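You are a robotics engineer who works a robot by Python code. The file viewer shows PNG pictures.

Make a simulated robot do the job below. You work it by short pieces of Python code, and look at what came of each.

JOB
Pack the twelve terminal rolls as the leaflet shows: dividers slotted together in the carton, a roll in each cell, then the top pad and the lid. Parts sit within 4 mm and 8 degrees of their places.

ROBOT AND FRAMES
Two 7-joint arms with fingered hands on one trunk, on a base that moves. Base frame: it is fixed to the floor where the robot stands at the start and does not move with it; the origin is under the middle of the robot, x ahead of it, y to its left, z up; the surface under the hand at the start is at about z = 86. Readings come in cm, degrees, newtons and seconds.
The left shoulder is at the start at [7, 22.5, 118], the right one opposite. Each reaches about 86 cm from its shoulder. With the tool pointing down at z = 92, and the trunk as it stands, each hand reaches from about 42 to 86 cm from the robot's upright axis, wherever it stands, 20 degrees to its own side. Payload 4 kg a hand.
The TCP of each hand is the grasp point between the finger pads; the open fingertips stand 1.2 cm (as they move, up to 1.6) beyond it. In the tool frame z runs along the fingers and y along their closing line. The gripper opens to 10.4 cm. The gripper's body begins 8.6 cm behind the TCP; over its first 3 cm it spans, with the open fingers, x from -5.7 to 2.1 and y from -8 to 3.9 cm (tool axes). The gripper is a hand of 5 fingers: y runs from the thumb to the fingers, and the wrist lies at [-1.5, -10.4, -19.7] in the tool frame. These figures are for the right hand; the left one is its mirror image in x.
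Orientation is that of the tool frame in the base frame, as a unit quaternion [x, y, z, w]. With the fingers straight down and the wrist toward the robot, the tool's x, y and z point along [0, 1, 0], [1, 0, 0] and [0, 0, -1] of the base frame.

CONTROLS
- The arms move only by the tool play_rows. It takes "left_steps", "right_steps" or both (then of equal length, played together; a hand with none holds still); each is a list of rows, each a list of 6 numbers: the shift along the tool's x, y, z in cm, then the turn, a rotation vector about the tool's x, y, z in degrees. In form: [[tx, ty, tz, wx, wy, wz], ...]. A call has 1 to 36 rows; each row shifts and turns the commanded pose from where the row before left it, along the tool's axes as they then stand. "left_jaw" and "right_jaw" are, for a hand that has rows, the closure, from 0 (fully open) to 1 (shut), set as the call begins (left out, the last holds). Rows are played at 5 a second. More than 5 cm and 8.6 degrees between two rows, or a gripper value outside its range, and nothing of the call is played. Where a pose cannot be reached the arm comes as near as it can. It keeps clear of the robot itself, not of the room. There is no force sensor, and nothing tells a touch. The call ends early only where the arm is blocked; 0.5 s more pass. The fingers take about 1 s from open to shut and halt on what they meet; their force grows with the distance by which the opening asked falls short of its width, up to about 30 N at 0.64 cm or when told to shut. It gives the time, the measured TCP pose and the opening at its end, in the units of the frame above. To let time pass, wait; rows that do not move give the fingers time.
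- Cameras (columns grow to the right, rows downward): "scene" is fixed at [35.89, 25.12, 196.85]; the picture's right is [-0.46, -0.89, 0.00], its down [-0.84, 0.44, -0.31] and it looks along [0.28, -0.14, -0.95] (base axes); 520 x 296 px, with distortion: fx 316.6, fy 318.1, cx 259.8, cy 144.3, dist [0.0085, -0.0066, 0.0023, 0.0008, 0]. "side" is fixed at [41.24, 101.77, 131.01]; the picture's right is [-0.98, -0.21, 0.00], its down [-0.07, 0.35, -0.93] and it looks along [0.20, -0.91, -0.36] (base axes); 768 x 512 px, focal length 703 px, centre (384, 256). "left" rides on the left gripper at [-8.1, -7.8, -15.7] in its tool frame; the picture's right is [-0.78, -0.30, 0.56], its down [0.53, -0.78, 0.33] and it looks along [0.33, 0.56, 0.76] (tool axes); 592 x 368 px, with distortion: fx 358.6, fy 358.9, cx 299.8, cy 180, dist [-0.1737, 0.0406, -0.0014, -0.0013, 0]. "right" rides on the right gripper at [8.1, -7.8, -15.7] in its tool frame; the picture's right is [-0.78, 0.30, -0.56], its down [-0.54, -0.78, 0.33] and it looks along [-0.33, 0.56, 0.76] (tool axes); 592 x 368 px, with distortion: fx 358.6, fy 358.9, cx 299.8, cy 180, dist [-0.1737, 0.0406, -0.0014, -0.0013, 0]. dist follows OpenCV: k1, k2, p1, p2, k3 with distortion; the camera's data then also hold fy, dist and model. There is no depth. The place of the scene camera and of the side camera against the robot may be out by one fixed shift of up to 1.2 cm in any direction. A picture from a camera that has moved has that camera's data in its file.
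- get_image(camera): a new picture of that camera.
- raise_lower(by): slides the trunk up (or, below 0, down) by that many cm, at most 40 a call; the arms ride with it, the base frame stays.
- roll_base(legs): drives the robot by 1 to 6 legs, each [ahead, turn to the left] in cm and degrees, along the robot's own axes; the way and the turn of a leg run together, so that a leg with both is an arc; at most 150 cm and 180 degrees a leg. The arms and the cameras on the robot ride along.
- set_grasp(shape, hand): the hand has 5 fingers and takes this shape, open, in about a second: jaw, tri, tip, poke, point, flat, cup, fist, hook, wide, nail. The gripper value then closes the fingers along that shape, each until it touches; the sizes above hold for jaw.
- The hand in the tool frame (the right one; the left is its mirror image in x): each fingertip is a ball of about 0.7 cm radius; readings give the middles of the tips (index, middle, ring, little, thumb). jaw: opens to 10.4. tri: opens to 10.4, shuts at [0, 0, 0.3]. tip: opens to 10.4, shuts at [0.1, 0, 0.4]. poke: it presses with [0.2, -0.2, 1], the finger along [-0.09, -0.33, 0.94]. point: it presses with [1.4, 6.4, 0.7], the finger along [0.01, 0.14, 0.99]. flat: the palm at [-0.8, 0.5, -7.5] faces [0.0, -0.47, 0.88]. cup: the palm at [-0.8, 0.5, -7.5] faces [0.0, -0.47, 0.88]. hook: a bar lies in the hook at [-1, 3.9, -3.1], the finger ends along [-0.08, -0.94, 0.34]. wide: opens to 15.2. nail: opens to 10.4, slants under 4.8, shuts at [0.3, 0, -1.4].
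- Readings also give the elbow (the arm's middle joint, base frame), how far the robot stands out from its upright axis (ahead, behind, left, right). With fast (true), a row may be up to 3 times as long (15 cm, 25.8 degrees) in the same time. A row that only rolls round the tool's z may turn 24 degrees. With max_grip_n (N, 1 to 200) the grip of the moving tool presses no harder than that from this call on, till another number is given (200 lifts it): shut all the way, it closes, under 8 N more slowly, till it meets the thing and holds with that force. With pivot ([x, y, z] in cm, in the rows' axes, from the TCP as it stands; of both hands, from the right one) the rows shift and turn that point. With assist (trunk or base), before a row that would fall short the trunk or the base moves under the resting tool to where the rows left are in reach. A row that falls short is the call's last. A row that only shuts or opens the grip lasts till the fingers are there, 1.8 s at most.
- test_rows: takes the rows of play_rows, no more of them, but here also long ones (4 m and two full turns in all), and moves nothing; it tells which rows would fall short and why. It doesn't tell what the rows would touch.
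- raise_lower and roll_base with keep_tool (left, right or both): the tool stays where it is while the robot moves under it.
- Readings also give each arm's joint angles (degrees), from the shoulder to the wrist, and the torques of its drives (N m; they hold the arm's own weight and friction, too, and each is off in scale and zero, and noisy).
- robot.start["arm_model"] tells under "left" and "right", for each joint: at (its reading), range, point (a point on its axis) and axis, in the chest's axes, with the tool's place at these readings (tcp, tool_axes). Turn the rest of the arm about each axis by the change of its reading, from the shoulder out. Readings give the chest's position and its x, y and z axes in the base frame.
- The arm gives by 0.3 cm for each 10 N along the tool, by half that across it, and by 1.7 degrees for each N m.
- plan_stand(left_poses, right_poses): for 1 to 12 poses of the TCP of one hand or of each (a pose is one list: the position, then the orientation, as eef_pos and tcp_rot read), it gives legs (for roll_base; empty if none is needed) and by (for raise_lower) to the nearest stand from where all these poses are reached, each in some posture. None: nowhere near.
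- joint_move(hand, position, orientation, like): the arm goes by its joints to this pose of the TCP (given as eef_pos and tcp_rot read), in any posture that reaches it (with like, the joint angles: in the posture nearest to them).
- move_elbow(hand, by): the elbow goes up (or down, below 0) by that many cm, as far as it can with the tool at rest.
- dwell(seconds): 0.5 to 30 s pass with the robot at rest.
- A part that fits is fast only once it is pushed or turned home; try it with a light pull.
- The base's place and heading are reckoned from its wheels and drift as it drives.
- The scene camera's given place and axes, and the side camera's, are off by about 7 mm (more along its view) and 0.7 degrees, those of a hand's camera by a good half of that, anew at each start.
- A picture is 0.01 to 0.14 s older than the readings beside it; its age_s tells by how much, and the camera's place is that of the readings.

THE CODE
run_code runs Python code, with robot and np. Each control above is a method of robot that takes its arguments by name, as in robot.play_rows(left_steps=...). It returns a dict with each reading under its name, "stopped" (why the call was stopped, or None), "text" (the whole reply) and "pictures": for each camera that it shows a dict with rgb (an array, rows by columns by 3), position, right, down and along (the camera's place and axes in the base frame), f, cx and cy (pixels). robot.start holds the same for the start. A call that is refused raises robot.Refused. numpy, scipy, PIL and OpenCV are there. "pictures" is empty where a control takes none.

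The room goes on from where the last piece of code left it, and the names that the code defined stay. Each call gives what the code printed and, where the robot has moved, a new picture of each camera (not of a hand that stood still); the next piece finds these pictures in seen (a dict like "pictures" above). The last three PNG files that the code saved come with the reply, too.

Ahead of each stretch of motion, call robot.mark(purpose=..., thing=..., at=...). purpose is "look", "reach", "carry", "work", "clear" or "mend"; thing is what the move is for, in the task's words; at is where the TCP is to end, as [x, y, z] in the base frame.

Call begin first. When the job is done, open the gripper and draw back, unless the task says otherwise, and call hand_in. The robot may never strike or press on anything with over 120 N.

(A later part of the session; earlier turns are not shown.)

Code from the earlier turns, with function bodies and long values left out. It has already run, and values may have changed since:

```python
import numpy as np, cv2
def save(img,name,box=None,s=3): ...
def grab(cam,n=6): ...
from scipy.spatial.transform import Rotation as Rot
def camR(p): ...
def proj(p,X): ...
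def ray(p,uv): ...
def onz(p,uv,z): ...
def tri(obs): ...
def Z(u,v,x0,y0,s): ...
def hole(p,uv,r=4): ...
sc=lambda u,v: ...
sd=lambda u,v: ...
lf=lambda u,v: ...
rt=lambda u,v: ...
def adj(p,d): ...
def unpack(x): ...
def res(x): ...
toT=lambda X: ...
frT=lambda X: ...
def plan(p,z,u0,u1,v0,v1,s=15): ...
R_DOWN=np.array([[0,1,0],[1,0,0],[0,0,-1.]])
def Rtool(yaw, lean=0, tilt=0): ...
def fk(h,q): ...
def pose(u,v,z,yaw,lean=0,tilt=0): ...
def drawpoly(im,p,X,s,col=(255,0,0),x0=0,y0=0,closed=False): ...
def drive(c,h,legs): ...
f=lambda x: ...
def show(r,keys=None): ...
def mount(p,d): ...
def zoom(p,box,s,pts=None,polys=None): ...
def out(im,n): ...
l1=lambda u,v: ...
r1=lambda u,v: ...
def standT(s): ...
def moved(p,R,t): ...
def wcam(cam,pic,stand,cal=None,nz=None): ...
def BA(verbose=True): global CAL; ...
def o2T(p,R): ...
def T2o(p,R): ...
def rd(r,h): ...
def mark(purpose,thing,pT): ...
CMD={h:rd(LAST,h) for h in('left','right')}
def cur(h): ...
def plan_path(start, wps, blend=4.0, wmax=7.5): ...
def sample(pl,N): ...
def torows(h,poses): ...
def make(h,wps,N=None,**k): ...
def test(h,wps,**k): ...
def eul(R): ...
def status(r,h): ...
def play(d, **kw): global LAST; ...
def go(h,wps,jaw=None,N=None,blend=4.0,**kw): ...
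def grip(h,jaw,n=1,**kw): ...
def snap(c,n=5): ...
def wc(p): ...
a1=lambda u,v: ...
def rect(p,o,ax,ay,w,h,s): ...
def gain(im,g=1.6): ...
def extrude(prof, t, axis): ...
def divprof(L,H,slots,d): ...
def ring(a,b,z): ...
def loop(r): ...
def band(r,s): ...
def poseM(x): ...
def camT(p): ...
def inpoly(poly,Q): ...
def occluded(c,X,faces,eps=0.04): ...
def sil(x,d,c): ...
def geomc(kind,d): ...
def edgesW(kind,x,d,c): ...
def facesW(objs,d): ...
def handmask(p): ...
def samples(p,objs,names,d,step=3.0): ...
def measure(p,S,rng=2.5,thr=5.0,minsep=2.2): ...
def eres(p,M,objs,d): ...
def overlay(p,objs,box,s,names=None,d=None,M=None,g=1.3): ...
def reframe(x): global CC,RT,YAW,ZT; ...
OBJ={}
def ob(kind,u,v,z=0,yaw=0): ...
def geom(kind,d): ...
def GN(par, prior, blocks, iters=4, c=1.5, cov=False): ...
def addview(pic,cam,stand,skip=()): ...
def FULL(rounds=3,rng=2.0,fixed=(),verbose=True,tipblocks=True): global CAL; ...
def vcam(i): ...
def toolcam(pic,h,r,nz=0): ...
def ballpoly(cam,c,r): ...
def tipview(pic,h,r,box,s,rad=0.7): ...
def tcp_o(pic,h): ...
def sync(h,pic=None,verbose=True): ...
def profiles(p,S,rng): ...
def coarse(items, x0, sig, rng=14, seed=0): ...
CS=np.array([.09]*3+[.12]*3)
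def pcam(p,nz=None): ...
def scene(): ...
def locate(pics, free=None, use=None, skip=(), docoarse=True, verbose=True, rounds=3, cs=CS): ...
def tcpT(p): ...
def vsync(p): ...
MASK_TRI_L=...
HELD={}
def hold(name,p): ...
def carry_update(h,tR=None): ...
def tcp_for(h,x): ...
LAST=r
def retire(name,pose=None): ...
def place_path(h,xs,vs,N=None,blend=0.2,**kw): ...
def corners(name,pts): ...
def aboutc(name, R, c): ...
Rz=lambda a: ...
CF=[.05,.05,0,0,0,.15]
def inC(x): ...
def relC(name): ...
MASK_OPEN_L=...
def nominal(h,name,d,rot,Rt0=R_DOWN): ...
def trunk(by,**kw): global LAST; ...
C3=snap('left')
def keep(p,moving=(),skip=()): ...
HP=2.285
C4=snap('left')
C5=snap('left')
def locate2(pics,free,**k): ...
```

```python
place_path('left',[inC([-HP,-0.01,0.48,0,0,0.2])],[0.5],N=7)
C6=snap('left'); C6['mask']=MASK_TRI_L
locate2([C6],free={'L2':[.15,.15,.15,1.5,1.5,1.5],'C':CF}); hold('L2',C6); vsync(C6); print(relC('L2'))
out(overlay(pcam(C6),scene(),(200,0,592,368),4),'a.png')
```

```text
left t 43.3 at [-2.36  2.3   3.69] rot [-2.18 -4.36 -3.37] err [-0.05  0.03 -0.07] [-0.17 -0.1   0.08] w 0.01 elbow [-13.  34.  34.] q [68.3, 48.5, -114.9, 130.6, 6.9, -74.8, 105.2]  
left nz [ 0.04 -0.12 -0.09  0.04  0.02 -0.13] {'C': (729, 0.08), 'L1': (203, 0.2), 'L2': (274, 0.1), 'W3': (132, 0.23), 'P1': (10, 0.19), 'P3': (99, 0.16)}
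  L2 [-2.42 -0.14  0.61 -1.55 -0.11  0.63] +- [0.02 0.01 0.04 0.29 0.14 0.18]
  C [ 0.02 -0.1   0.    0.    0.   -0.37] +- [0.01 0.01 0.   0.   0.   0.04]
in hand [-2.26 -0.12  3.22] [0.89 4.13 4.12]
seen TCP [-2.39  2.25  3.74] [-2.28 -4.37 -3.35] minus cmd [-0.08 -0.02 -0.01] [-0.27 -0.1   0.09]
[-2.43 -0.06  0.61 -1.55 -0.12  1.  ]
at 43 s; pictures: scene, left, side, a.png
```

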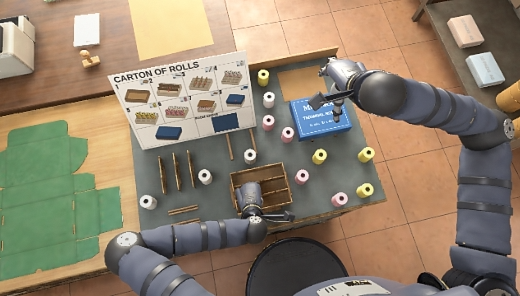

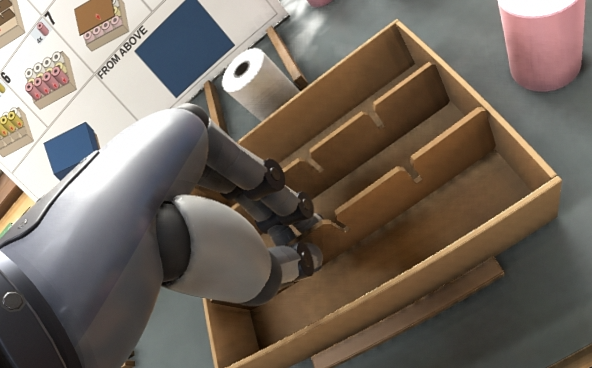

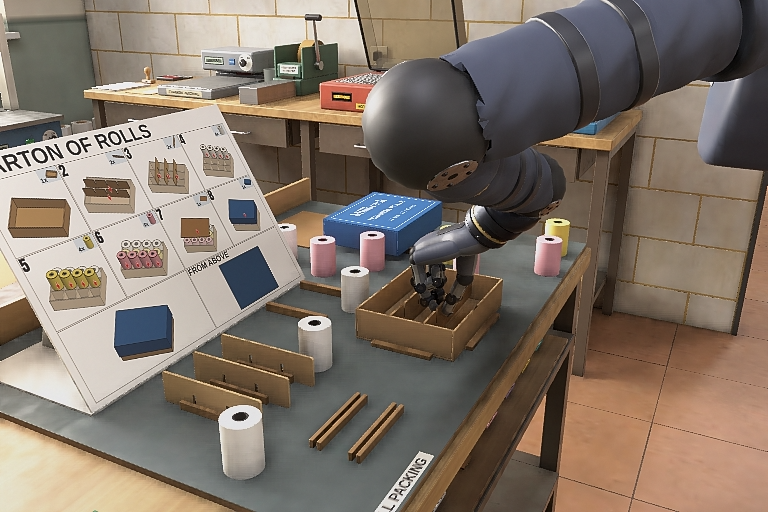

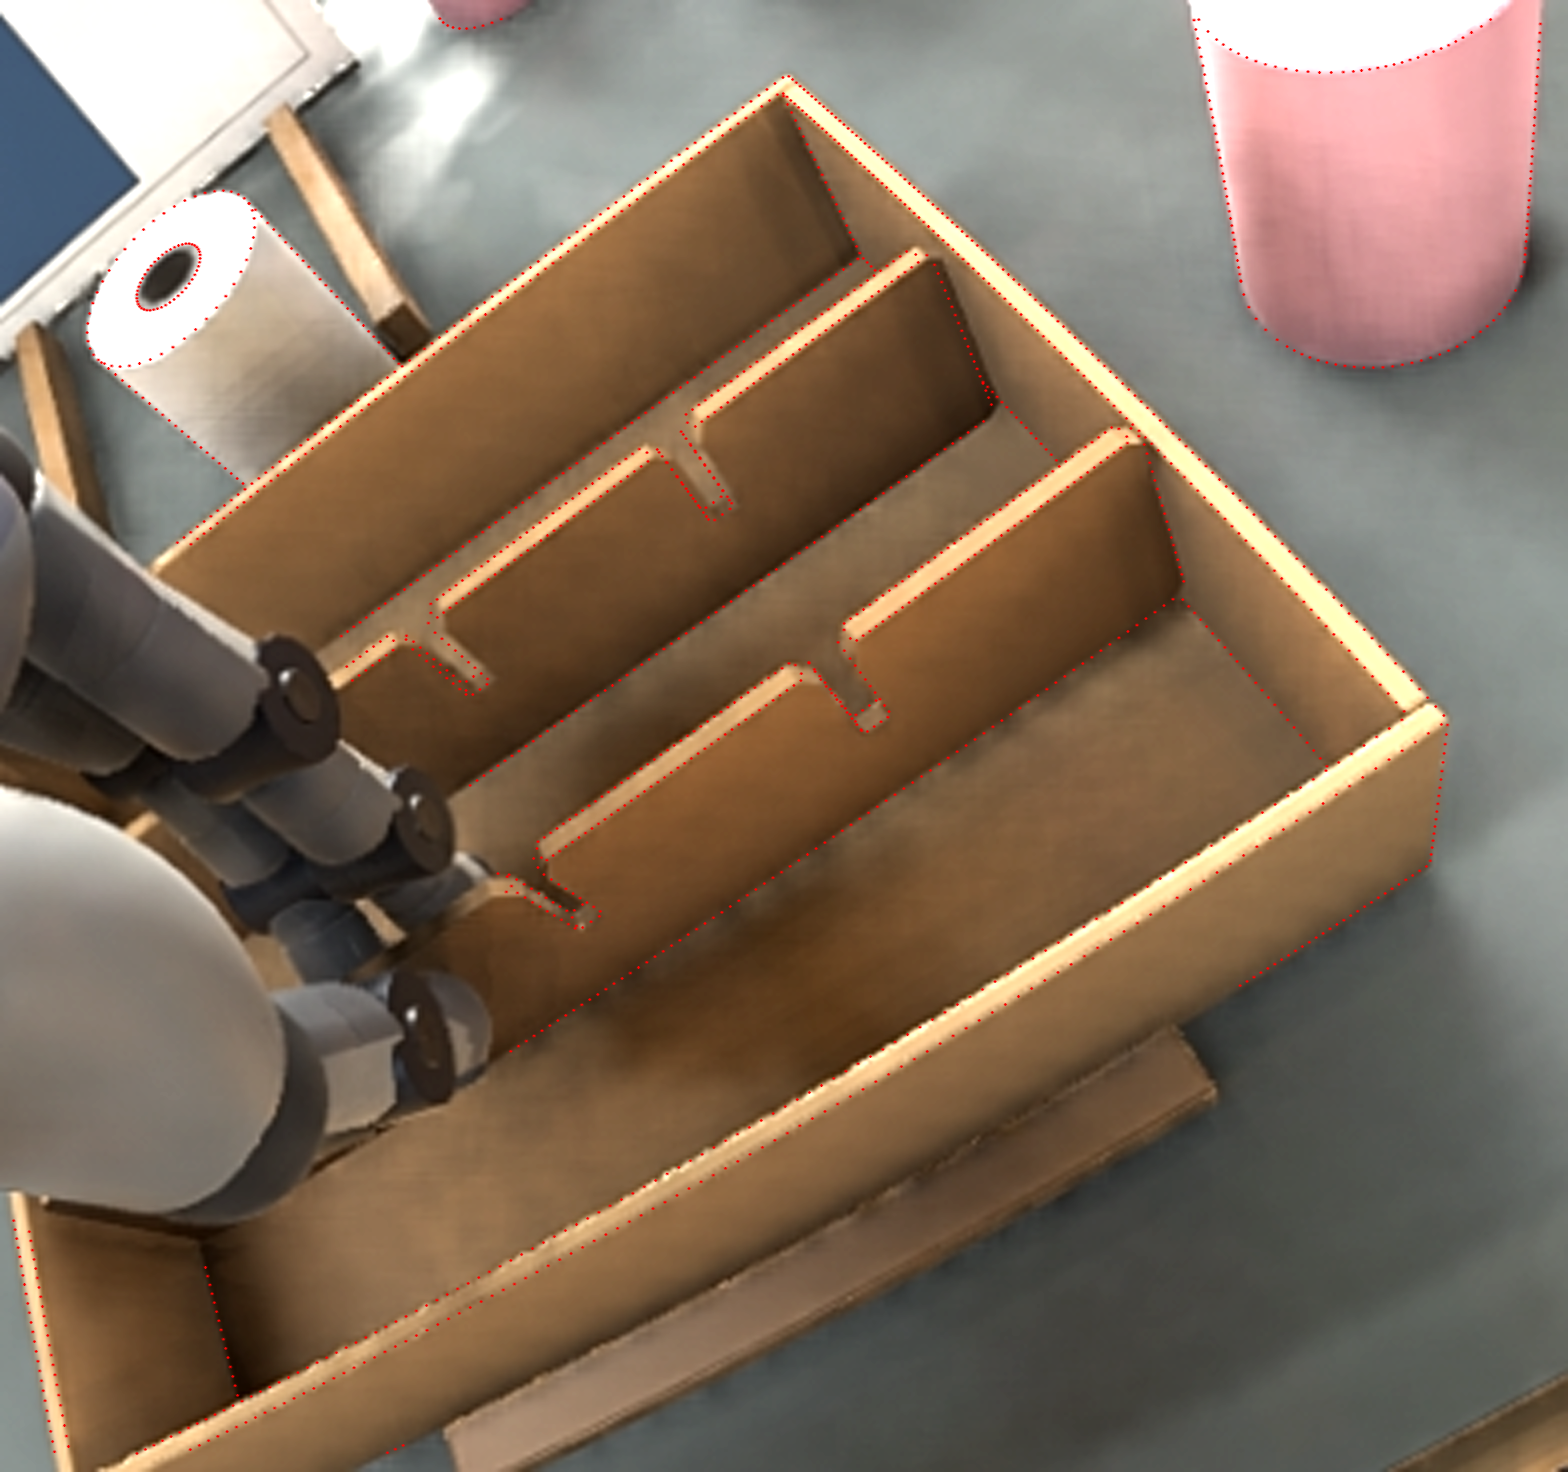

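```python
INBOX={'L1':np.array([2.3,0.01,0.25,0,0.1,0.5])}
def follow():
    for k,x in INBOX.items(): OBJ[k]=(OBJ[k][0],inC(x))
follow()
place_path('left',[inC([-HP,-0.01,0.2,-0.1,0,0.3])],[0.15],N=4)
C7=snap('left'); C7['mask']=MASK_TRI_L
locate([C7],free={'L2':[.15,.15,.1,1,1.5,1.5],'C':CF},skip=('L1',),verbose=False); follow()
locate([C7],free={'L2':[.1,.1,.1,1,1.5,1.5],'C':CF,'L1':[.05,.05,0,0,.3,.3]},docoarse=False); hold('L2',C7); vsync(C7); print(relC('L2'),relC('L1'))
out(overlay(pcam(C7),scene(),(200,0,592,368),4),'a.png')
```

```text
left t 44.4 at [-2.14  2.29  3.53] rot [-0.68 -4.3  -4.16] err [0.06 0.07 0.14] [ 0.14 -0.15  0.01] w 0.01 elbow [-13.  34.  34.] q [68.4, 47.5, -114.9, 129.8, 7.7, -75.4, 103.9]  
left nz [ 0.06 -0.05 -0.01  0.08  0.03  0.01] {'C': (729, 0.09), 'L1': (251, 0.06), 'L2': (253, 0.1), 'W3': (133, 0.2), 'P1': (5, 0.16), 'P3': (86, 0.15)}
  L2 [-2.25 -0.06  0.22 -0.54  0.87 -1.66] +- [0.02 0.02 0.03 0.28 0.15 0.19]
  C [ 0.01 -0.1   0.    0.    0.   -0.24] +- [0.01 0.01 0.   0.   0.   0.05]
  L1 [ 2.3  -0.1   0.25  0.    0.17  0.27] +- [0.01 0.01 0.   0.   0.14 0.09]
in hand [-2.24 -0.16  3.3 ] [0.27 5.   2.57]
seen TCP [-2.16  2.22  3.49] [-0.75 -4.17 -4.18] minus cmd [0.05 0.   0.1 ] [ 0.09 -0.01 -0.01]
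[-2.26  0.03  0.22 -0.54  0.87 -1.41] [ 2.3   0.01  0.25 -0.    0.17  0.52]
at 44 s; pictures: scene, side, a.png
```

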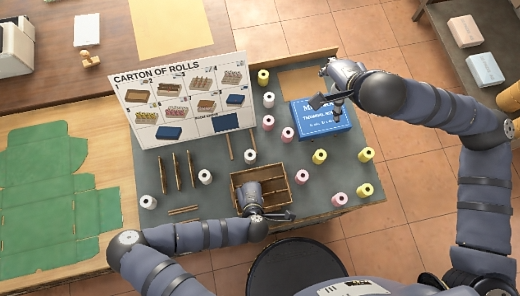

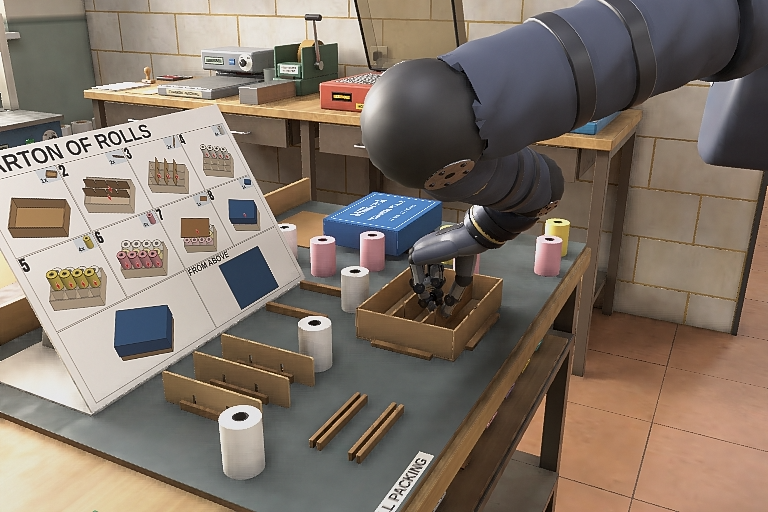

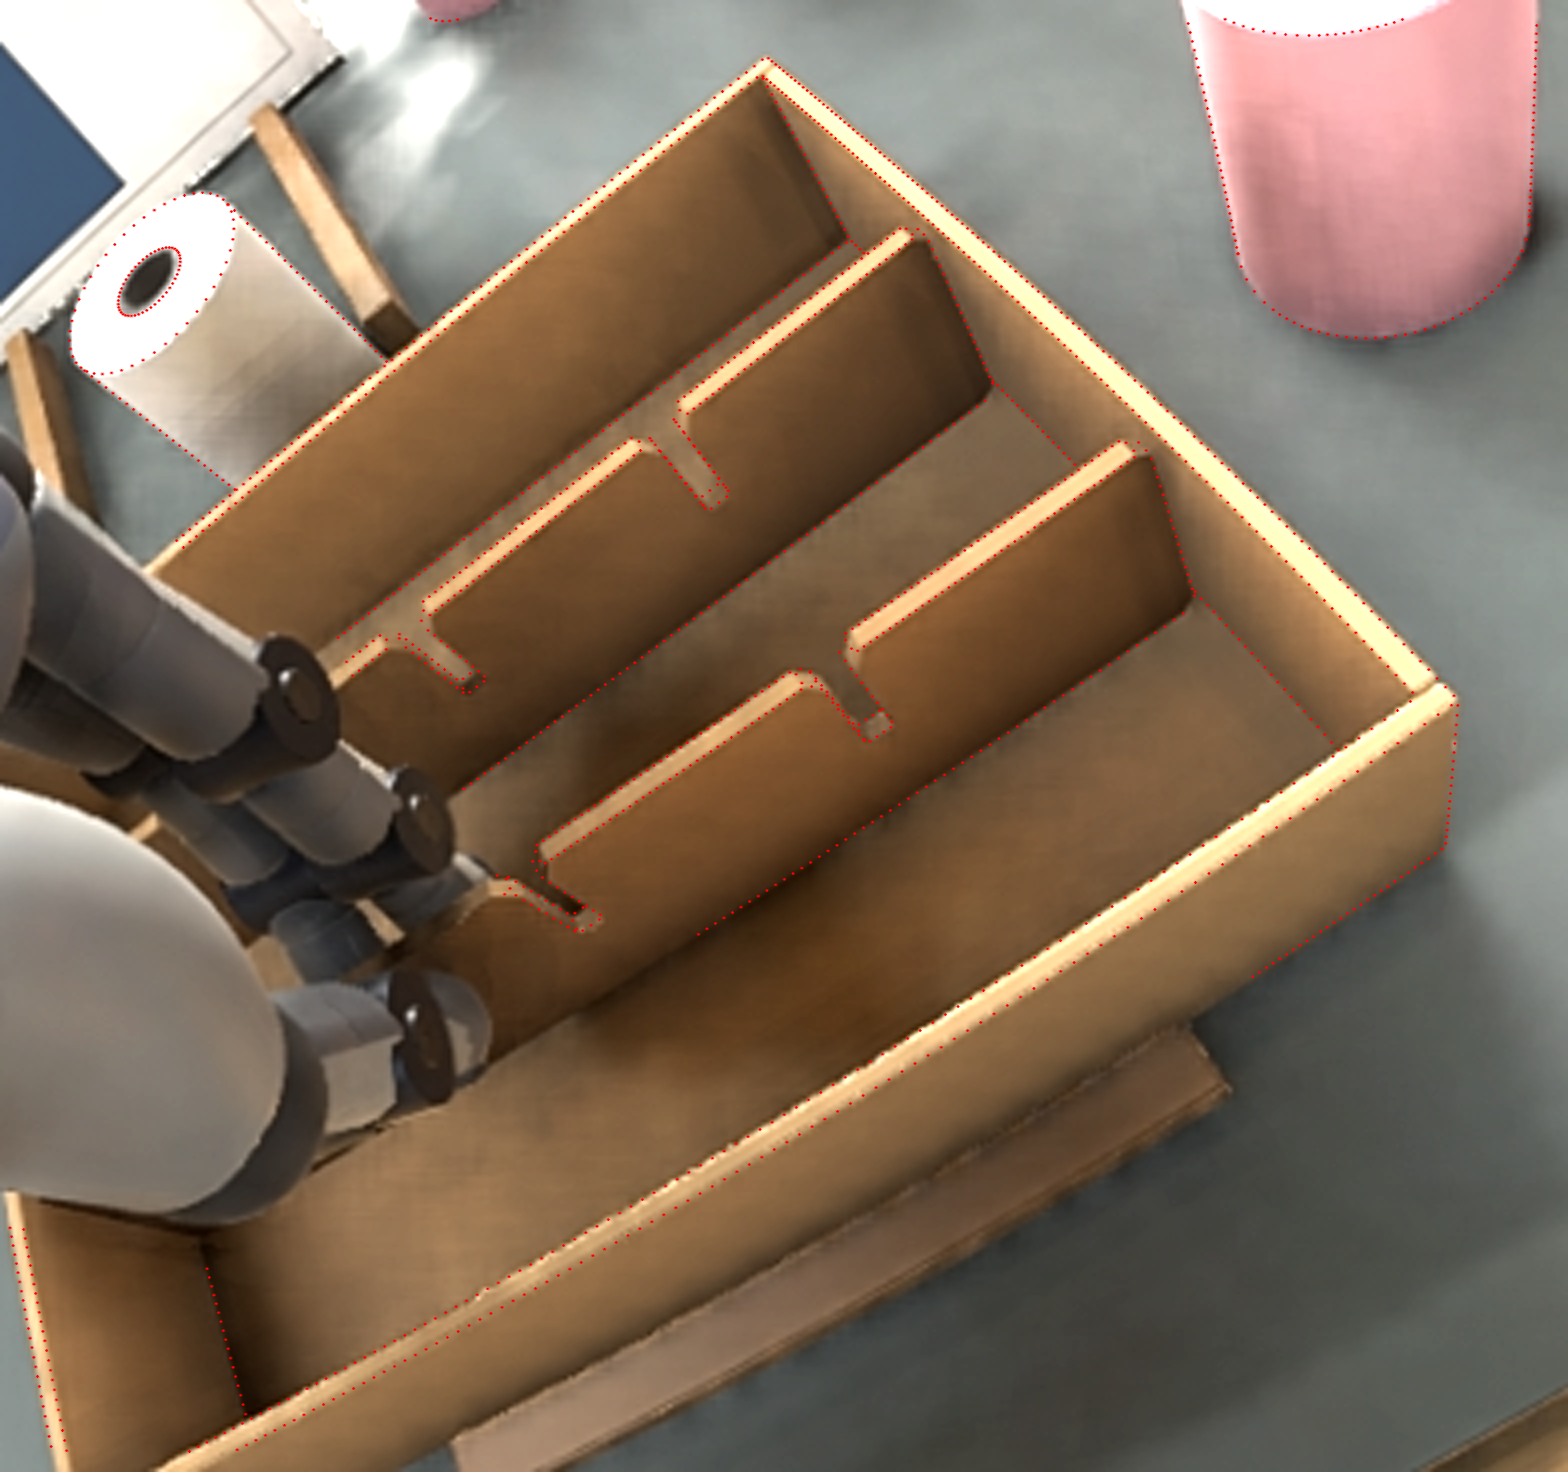

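```python
x=OBJ['L2'][1].copy(); x[2]=0.25; x[3]=0; OBJ['L2']=('L',x)
locate([C7],free={'L2':[.1,.1,.02,.1,1.5,1.5]},docoarse=False); hold('L2',C7); t,R=vsync(C7); print(relC('L2'))
CMD['left']=T2o(t-[0,0,0.07],R)
place_path('left',[inC([-HP,0.0,0.33,0,0,0.35])],[0.15],N=3)
C8=snap('left'); C8['mask']=MASK_TRI_L
locate2([C8],free={'L2':[.1,.1,.1,.4,1.5,1.5],'C':CF}); hold('L2',C8); vsync(C8); print(relC('L2'))
out(overlay(pcam(C8),scene(),(200,0,592,368),4),'a.png')
```

```text
left nz [ 0.06 -0.05 -0.01  0.08  0.03  0.02] {'C': (729, 0.09), 'L1': (251, 0.06), 'L2': (277, 0.12), 'W3': (133, 0.2), 'P1': (5, 0.16), 'P3': (86, 0.14)}
  L2 [-2.27 -0.05  0.25 -0.03  0.9  -1.34] +- [0.01 0.01 0.02 0.09 0.13 0.09]
in hand [-2.23 -0.18  3.26] [0.79 5.05 2.87]
seen TCP [-2.16  2.22  3.49] [-0.74 -4.17 -4.18] minus cmd [ 0. -0. -0.] [ 0. -0.  0.]
[-2.28  0.04  0.25 -0.03  0.9  -1.1 ]
left t 45.1 at [-2.3   2.26  3.65] rot [-0.88 -4.89 -3.09] err [-0.03  0.08  0.08] [-0.21  0.18 -0.38] w 0.01 elbow [-13.  33.  33.] q [67.7, 47.3, -114.7, 130.3, 6.6, -77.0, 105.1]  
left nz [0.01 0.07 0.01 0.01 0.08 0.01] {'C': (731, 0.08), 'L1': (243, 0.06), 'L2': (277, 0.1), 'W3': (137, 0.22), 'P1': (6, 0.43), 'P3': (94, 0.17)}
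  L2 [-2.33 -0.09  0.27  0.05 -0.13 -0.83] +- [0.02 0.01 0.03 0.23 0.13 0.15]
  C [-0.   -0.1   0.    0.    0.   -0.18] +- [0.01 0.01 0.   0.   0.   0.04]
in hand [-2.23 -0.14  3.35] [1.06 4.73 2.31]
seen TCP [-2.35  2.2   3.59] [-0.91 -4.88 -3.11] minus cmd [-0.07  0.01  0.03] [-0.24  0.2  -0.4 ]
[-2.33  0.01  0.27  0.05 -0.13 -0.64]
at 45 s; pictures: scene, side, a.png
```

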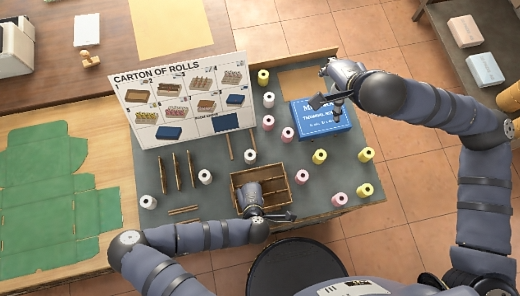

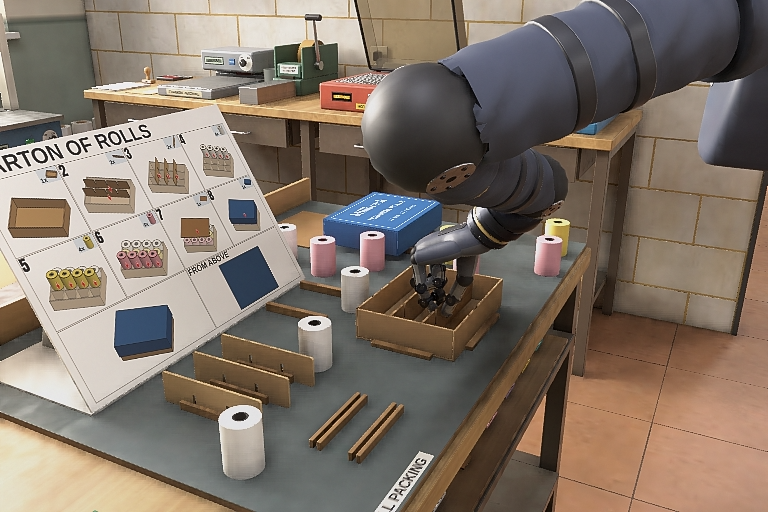

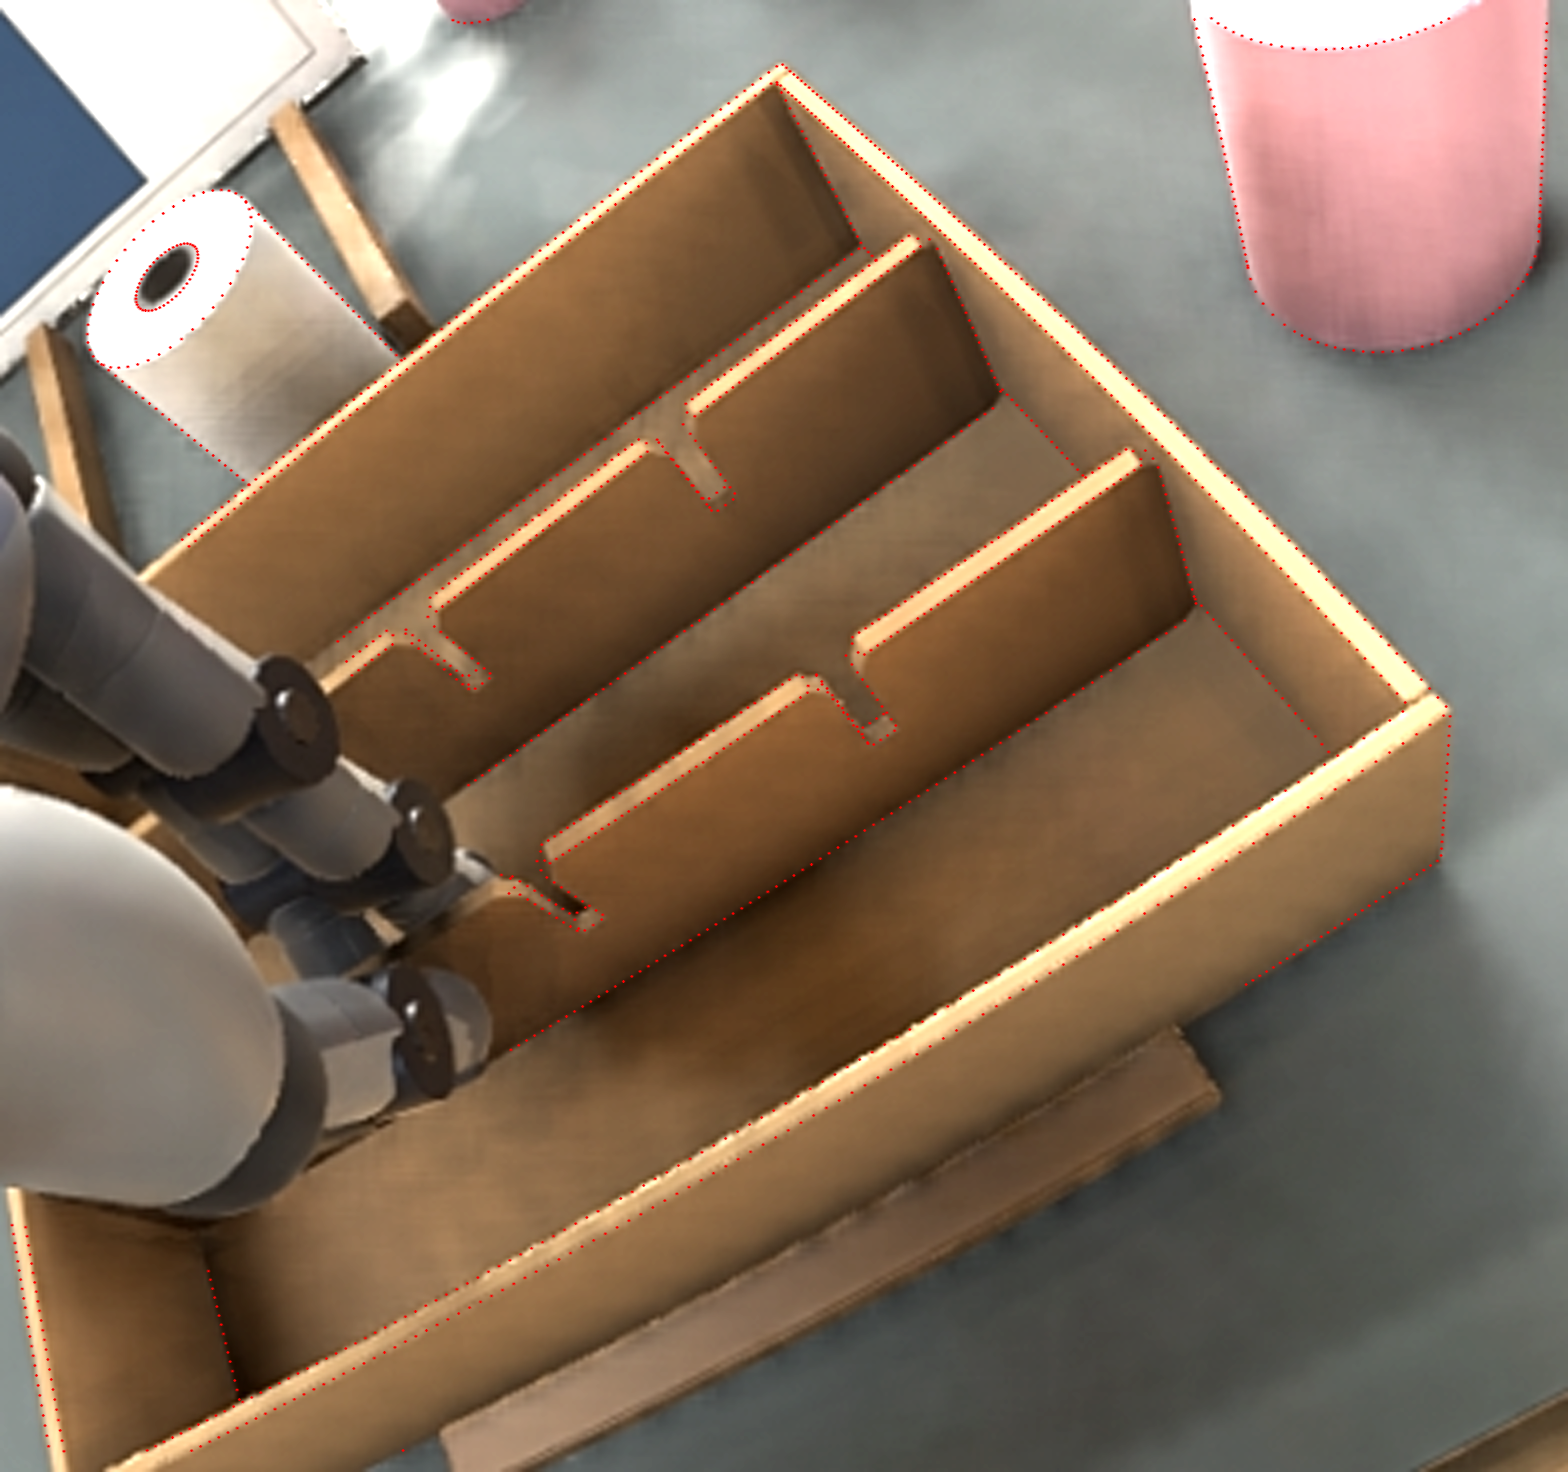

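```python
place_path('left',[inC([-HP+0.01,0.01,0.26,0.05,0,0.45])],[0.1],N=2)
C9=snap('left'); C9['mask']=MASK_TRI_L
locate2([C9],free={'L2':[.1,.1,.05,.3,1.5,1.5],'C':CF}); vsync(C9); x=relC('L2'); print(x)
if abs(x[4])<1.5 and abs(x[5])<0.8 and x[2]<0.36:
    mark('clear','long divider',[-2.3,2.3,8]); grip('left',0.8,n=2)
    C10=snap('left'); C10['mask']=MASK_OPEN_L; x[2]=0.25; x[3:5]=0; OBJ['L2']=('L',inC(x))
    locate2([C10],free={'L2':[.15,.1,0,0,1,.7],'C':CF}); vsync(C10); print(relC('L2'))
    out(overlay(pcam(C10),scene(),(200,0,592,368),4),'a.png')
```

```text
left t 46.0 at [-2.27  2.24  3.63] rot [-0.67 -4.93 -1.96] err [0.06 0.04 0.05] [ 0.24 -0.19  0.08] w 0.01 elbow [-12.  33.  34.] q [68.3, 46.3, -115.4, 130.2, 7.0, -78.6, 106.5]  
left nz [ 0.06  0.03 -0.02  0.03  0.04 -0.02] {'C': (737, 0.09), 'L1': (248, 0.08), 'L2': (278, 0.1), 'W3': (137, 0.26), 'P3': (72, 0.16)}
  L2 [-2.28 -0.1   0.26  0.06 -0.16  0.3 ] +- [0.02 0.01 0.03 0.21 0.13 0.14]
  C [-0.   -0.11  0.    0.    0.   -0.14] +- [0.01 0.01 0.   0.   0.   0.04]
seen TCP [-2.33  2.19  3.56] [-0.63 -4.98 -2.  ] minus cmd [-0.   -0.01 -0.02] [ 0.28 -0.24  0.04]
[-2.28  0.    0.26  0.06 -0.16  0.44]
left t 47.7 at [-2.27  2.25  3.53] rot [-0.51 -4.91 -1.96] err [ 0.07  0.06 -0.03] [0.12 0.07 0.05] w 2.1 elbow [-12.  33.  34.] q [68.4, 46.3, -115.4, 130.2, 7.2, -78.6, 106.4]  
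left nz [ 0.07  0.02 -0.03  0.06 -0.   -0.02] {'C': (700, 0.08), 'L1': (236, 0.1), 'L2': (307, 0.13), 'W3': (137, 0.24), 'P3': (72, 0.12)}
  L2 [-2.11 -0.11  0.25  0.    0.15 -0.16] +- [0.01 0.01 0.   0.   0.12 0.06]
  C [-0.01 -0.11  0.    0.    0.   -0.13] +- [0.01 0.01 0.   0.   0.   0.04]
seen TCP [-2.28  2.17  3.55] [-0.54 -4.95 -2.01] minus cmd [ 0.05 -0.01 -0.01] [ 0.09  0.02 -0.01]
[-2.1  -0.    0.25 -0.    0.15 -0.04]
at 48 s; pictures: scene, left, side, a.png
```

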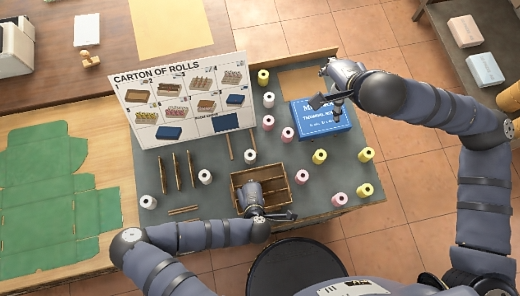

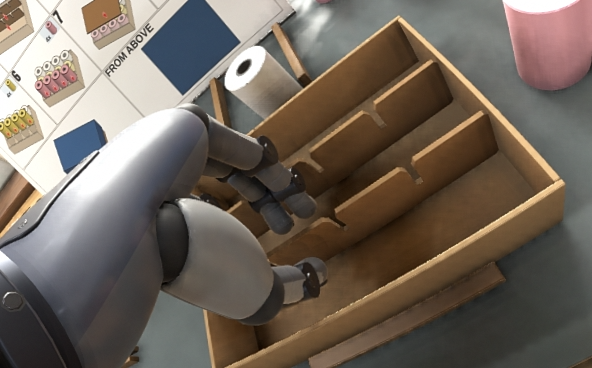

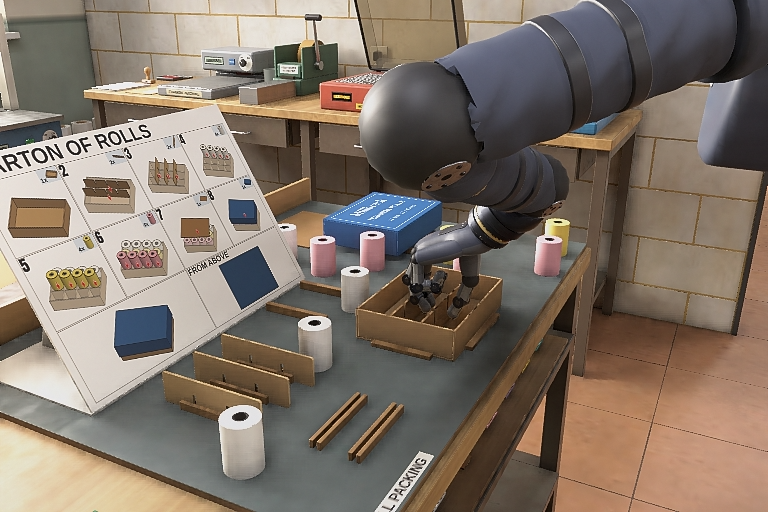

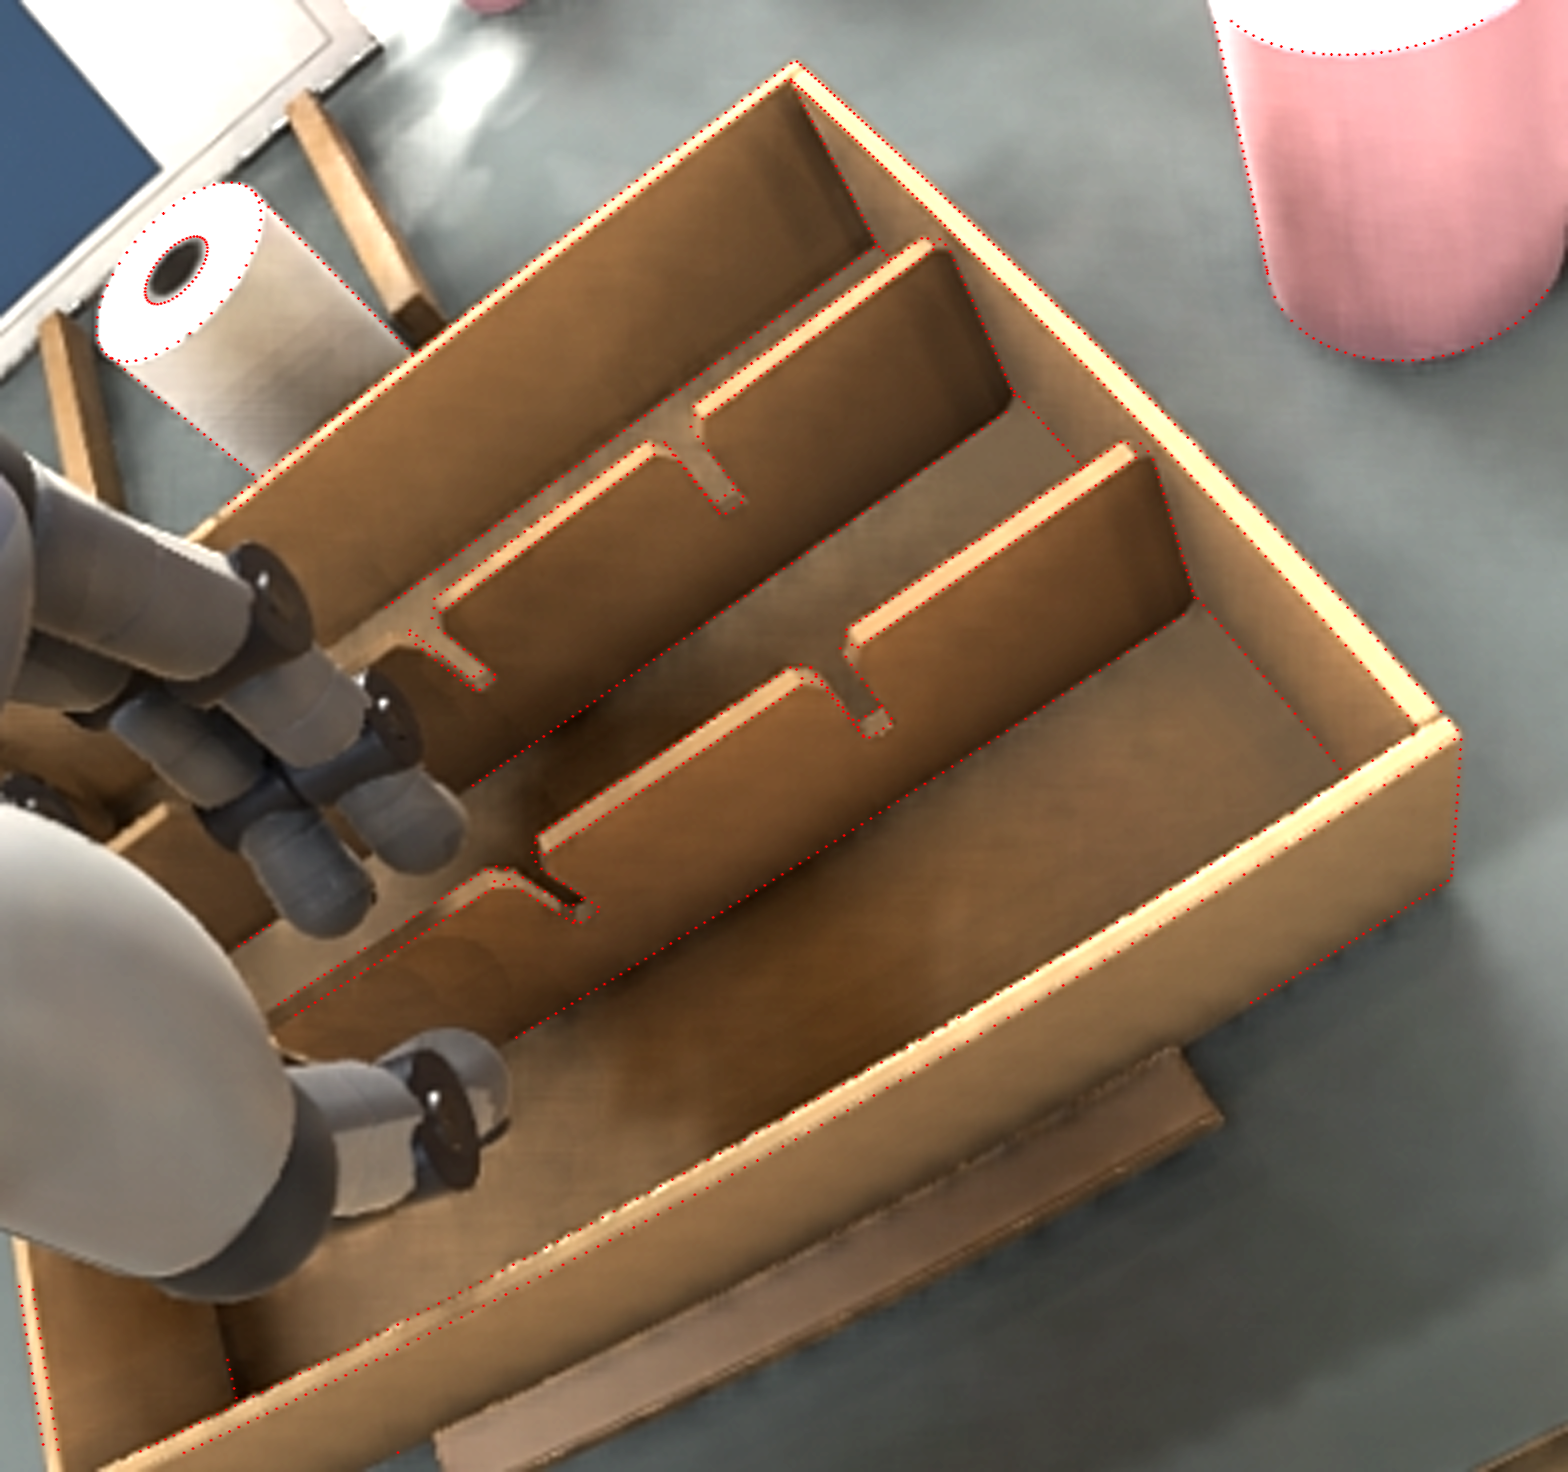

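```python
INBOX['L2']=relC('L2'); INBOX['L2'][4]=0.1; follow()
def nomS(name,lean=4.5,yw=2.5,dx=0.0):
    HELD['left']=(name,np.array([dx,-0.23,3.25]),R_DOWN.T@Rot.from_rotvec(np.radians([0,lean,yw])).as_matrix()@Rz(90))
def hold(name,p):
    t,R=tcpT(p); Ro,to=poseM(OBJ[name][1]); HELD[p['cam']]=(name,R.T@(to-t),R.T@Ro)
    M=R_DOWN@R.T@Ro@(Rz(-90) if name[0]=='S' else np.eye(3)); print('in hand',HELD[p['cam']][1],np.degrees(Rot.from_matrix(M).as_rotvec()))
for k in('C','L1'): retire(k,C3['objs'][k] if False else (OBJ[k][0],np.array([0,0,0,0,0,0.]) if k=='C' else np.array([2.3,0.01,0.25,0,0.18,0.5])))
for k in('S1','S2','S3'):
    nomS(k); x=OBJ[k][1].copy(); x[3:5]=0; g,Rg=tcp_for('left',x); p0,R0=cur('left')
    wp=[(p0+[0,0,2.5],None,1.6,1.0),(p0+[0,1,7],R0,3,2.5),(g+[-2,-3,8],Rg,4.5,3.5),(g+[0,0,4],None,2.5,1.5),(g,None,1.2)]
    print(k,g,eul(Rg)); test('left',wp)
```

```text
S1 [12.08 32.11  3.26] [  0.1   -4.5  -92.53]
23 rows: every row is in reach
S2 [12.07 27.08  3.26] [  0.1   -4.5  -92.52]
23 rows: every row is in reach
S3 [12.05 22.07  3.26] [  0.1   -4.5  -92.47]
23 rows: every row is in reach
at 48 s; pictures: scene, side
```

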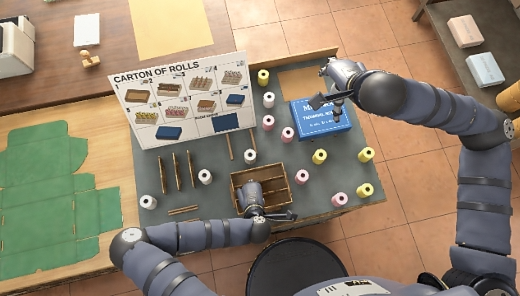

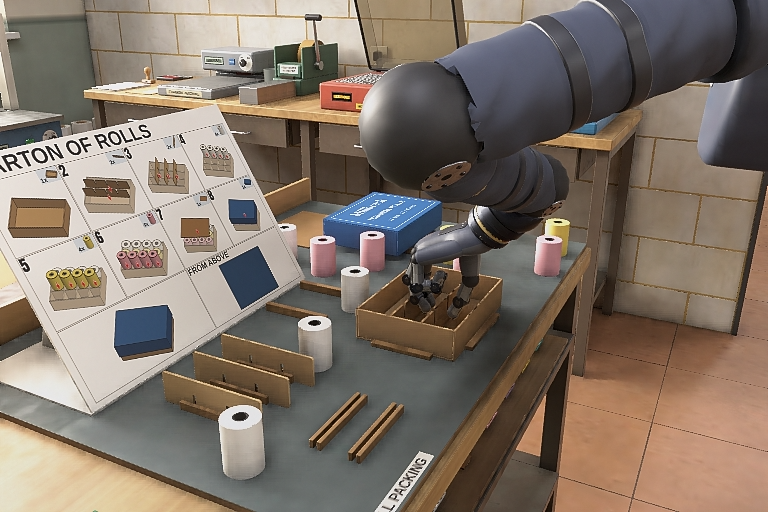

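```python
mark('reach','short divider',g)
go('left',wp[:3]+[(g+[0,0,3.8],None,2.5)])
D1=snap('left'); D1['mask']=MASK_OPEN_L
locate([D1],cs=CS*1.8); vsync(D1)
out(overlay(pcam(D1),scene(),(200,0,592,368),4),'a.png')
```

```text
left t 52.2 at [12.12 22.08  7.03] rot [  0.14  -4.85 -92.31] err [ 0.07  0.02 -0.03] [-0.35 -0.03  0.16] w 2.08 elbow [-14.  36.  39.] q [79.2, 53.9, -106.3, 60.7, 142.7, -67.7, -103.2]  
left nz [-0.09  0.33  0.01 -0.11 -0.02  0.08] {'C': (133, 0.25), 'L1': (47, 0.2), 'L2': (3, 0.24), 'S1': (2, 0.13), 'S2': (190, 0.1), 'S3': (128, 0.1), 'W2': (155, 0.17), 'W3': (144, 0.14), 'W4': (79, 0.4), 'Y1': (45, 0.71), 'P1': (124, 0.23), 'P2': (134, 0.19), 'lid': (93, 0.31), 'pad': (25, 0.14)}
seen TCP [12.38 22.38  7.03] [  0.19  -4.71 -92.27] minus cmd [ 0.33  0.31 -0.03] [-0.21 -0.08  0.21]
at 52 s; pictures: scene, left, side, a.png
```

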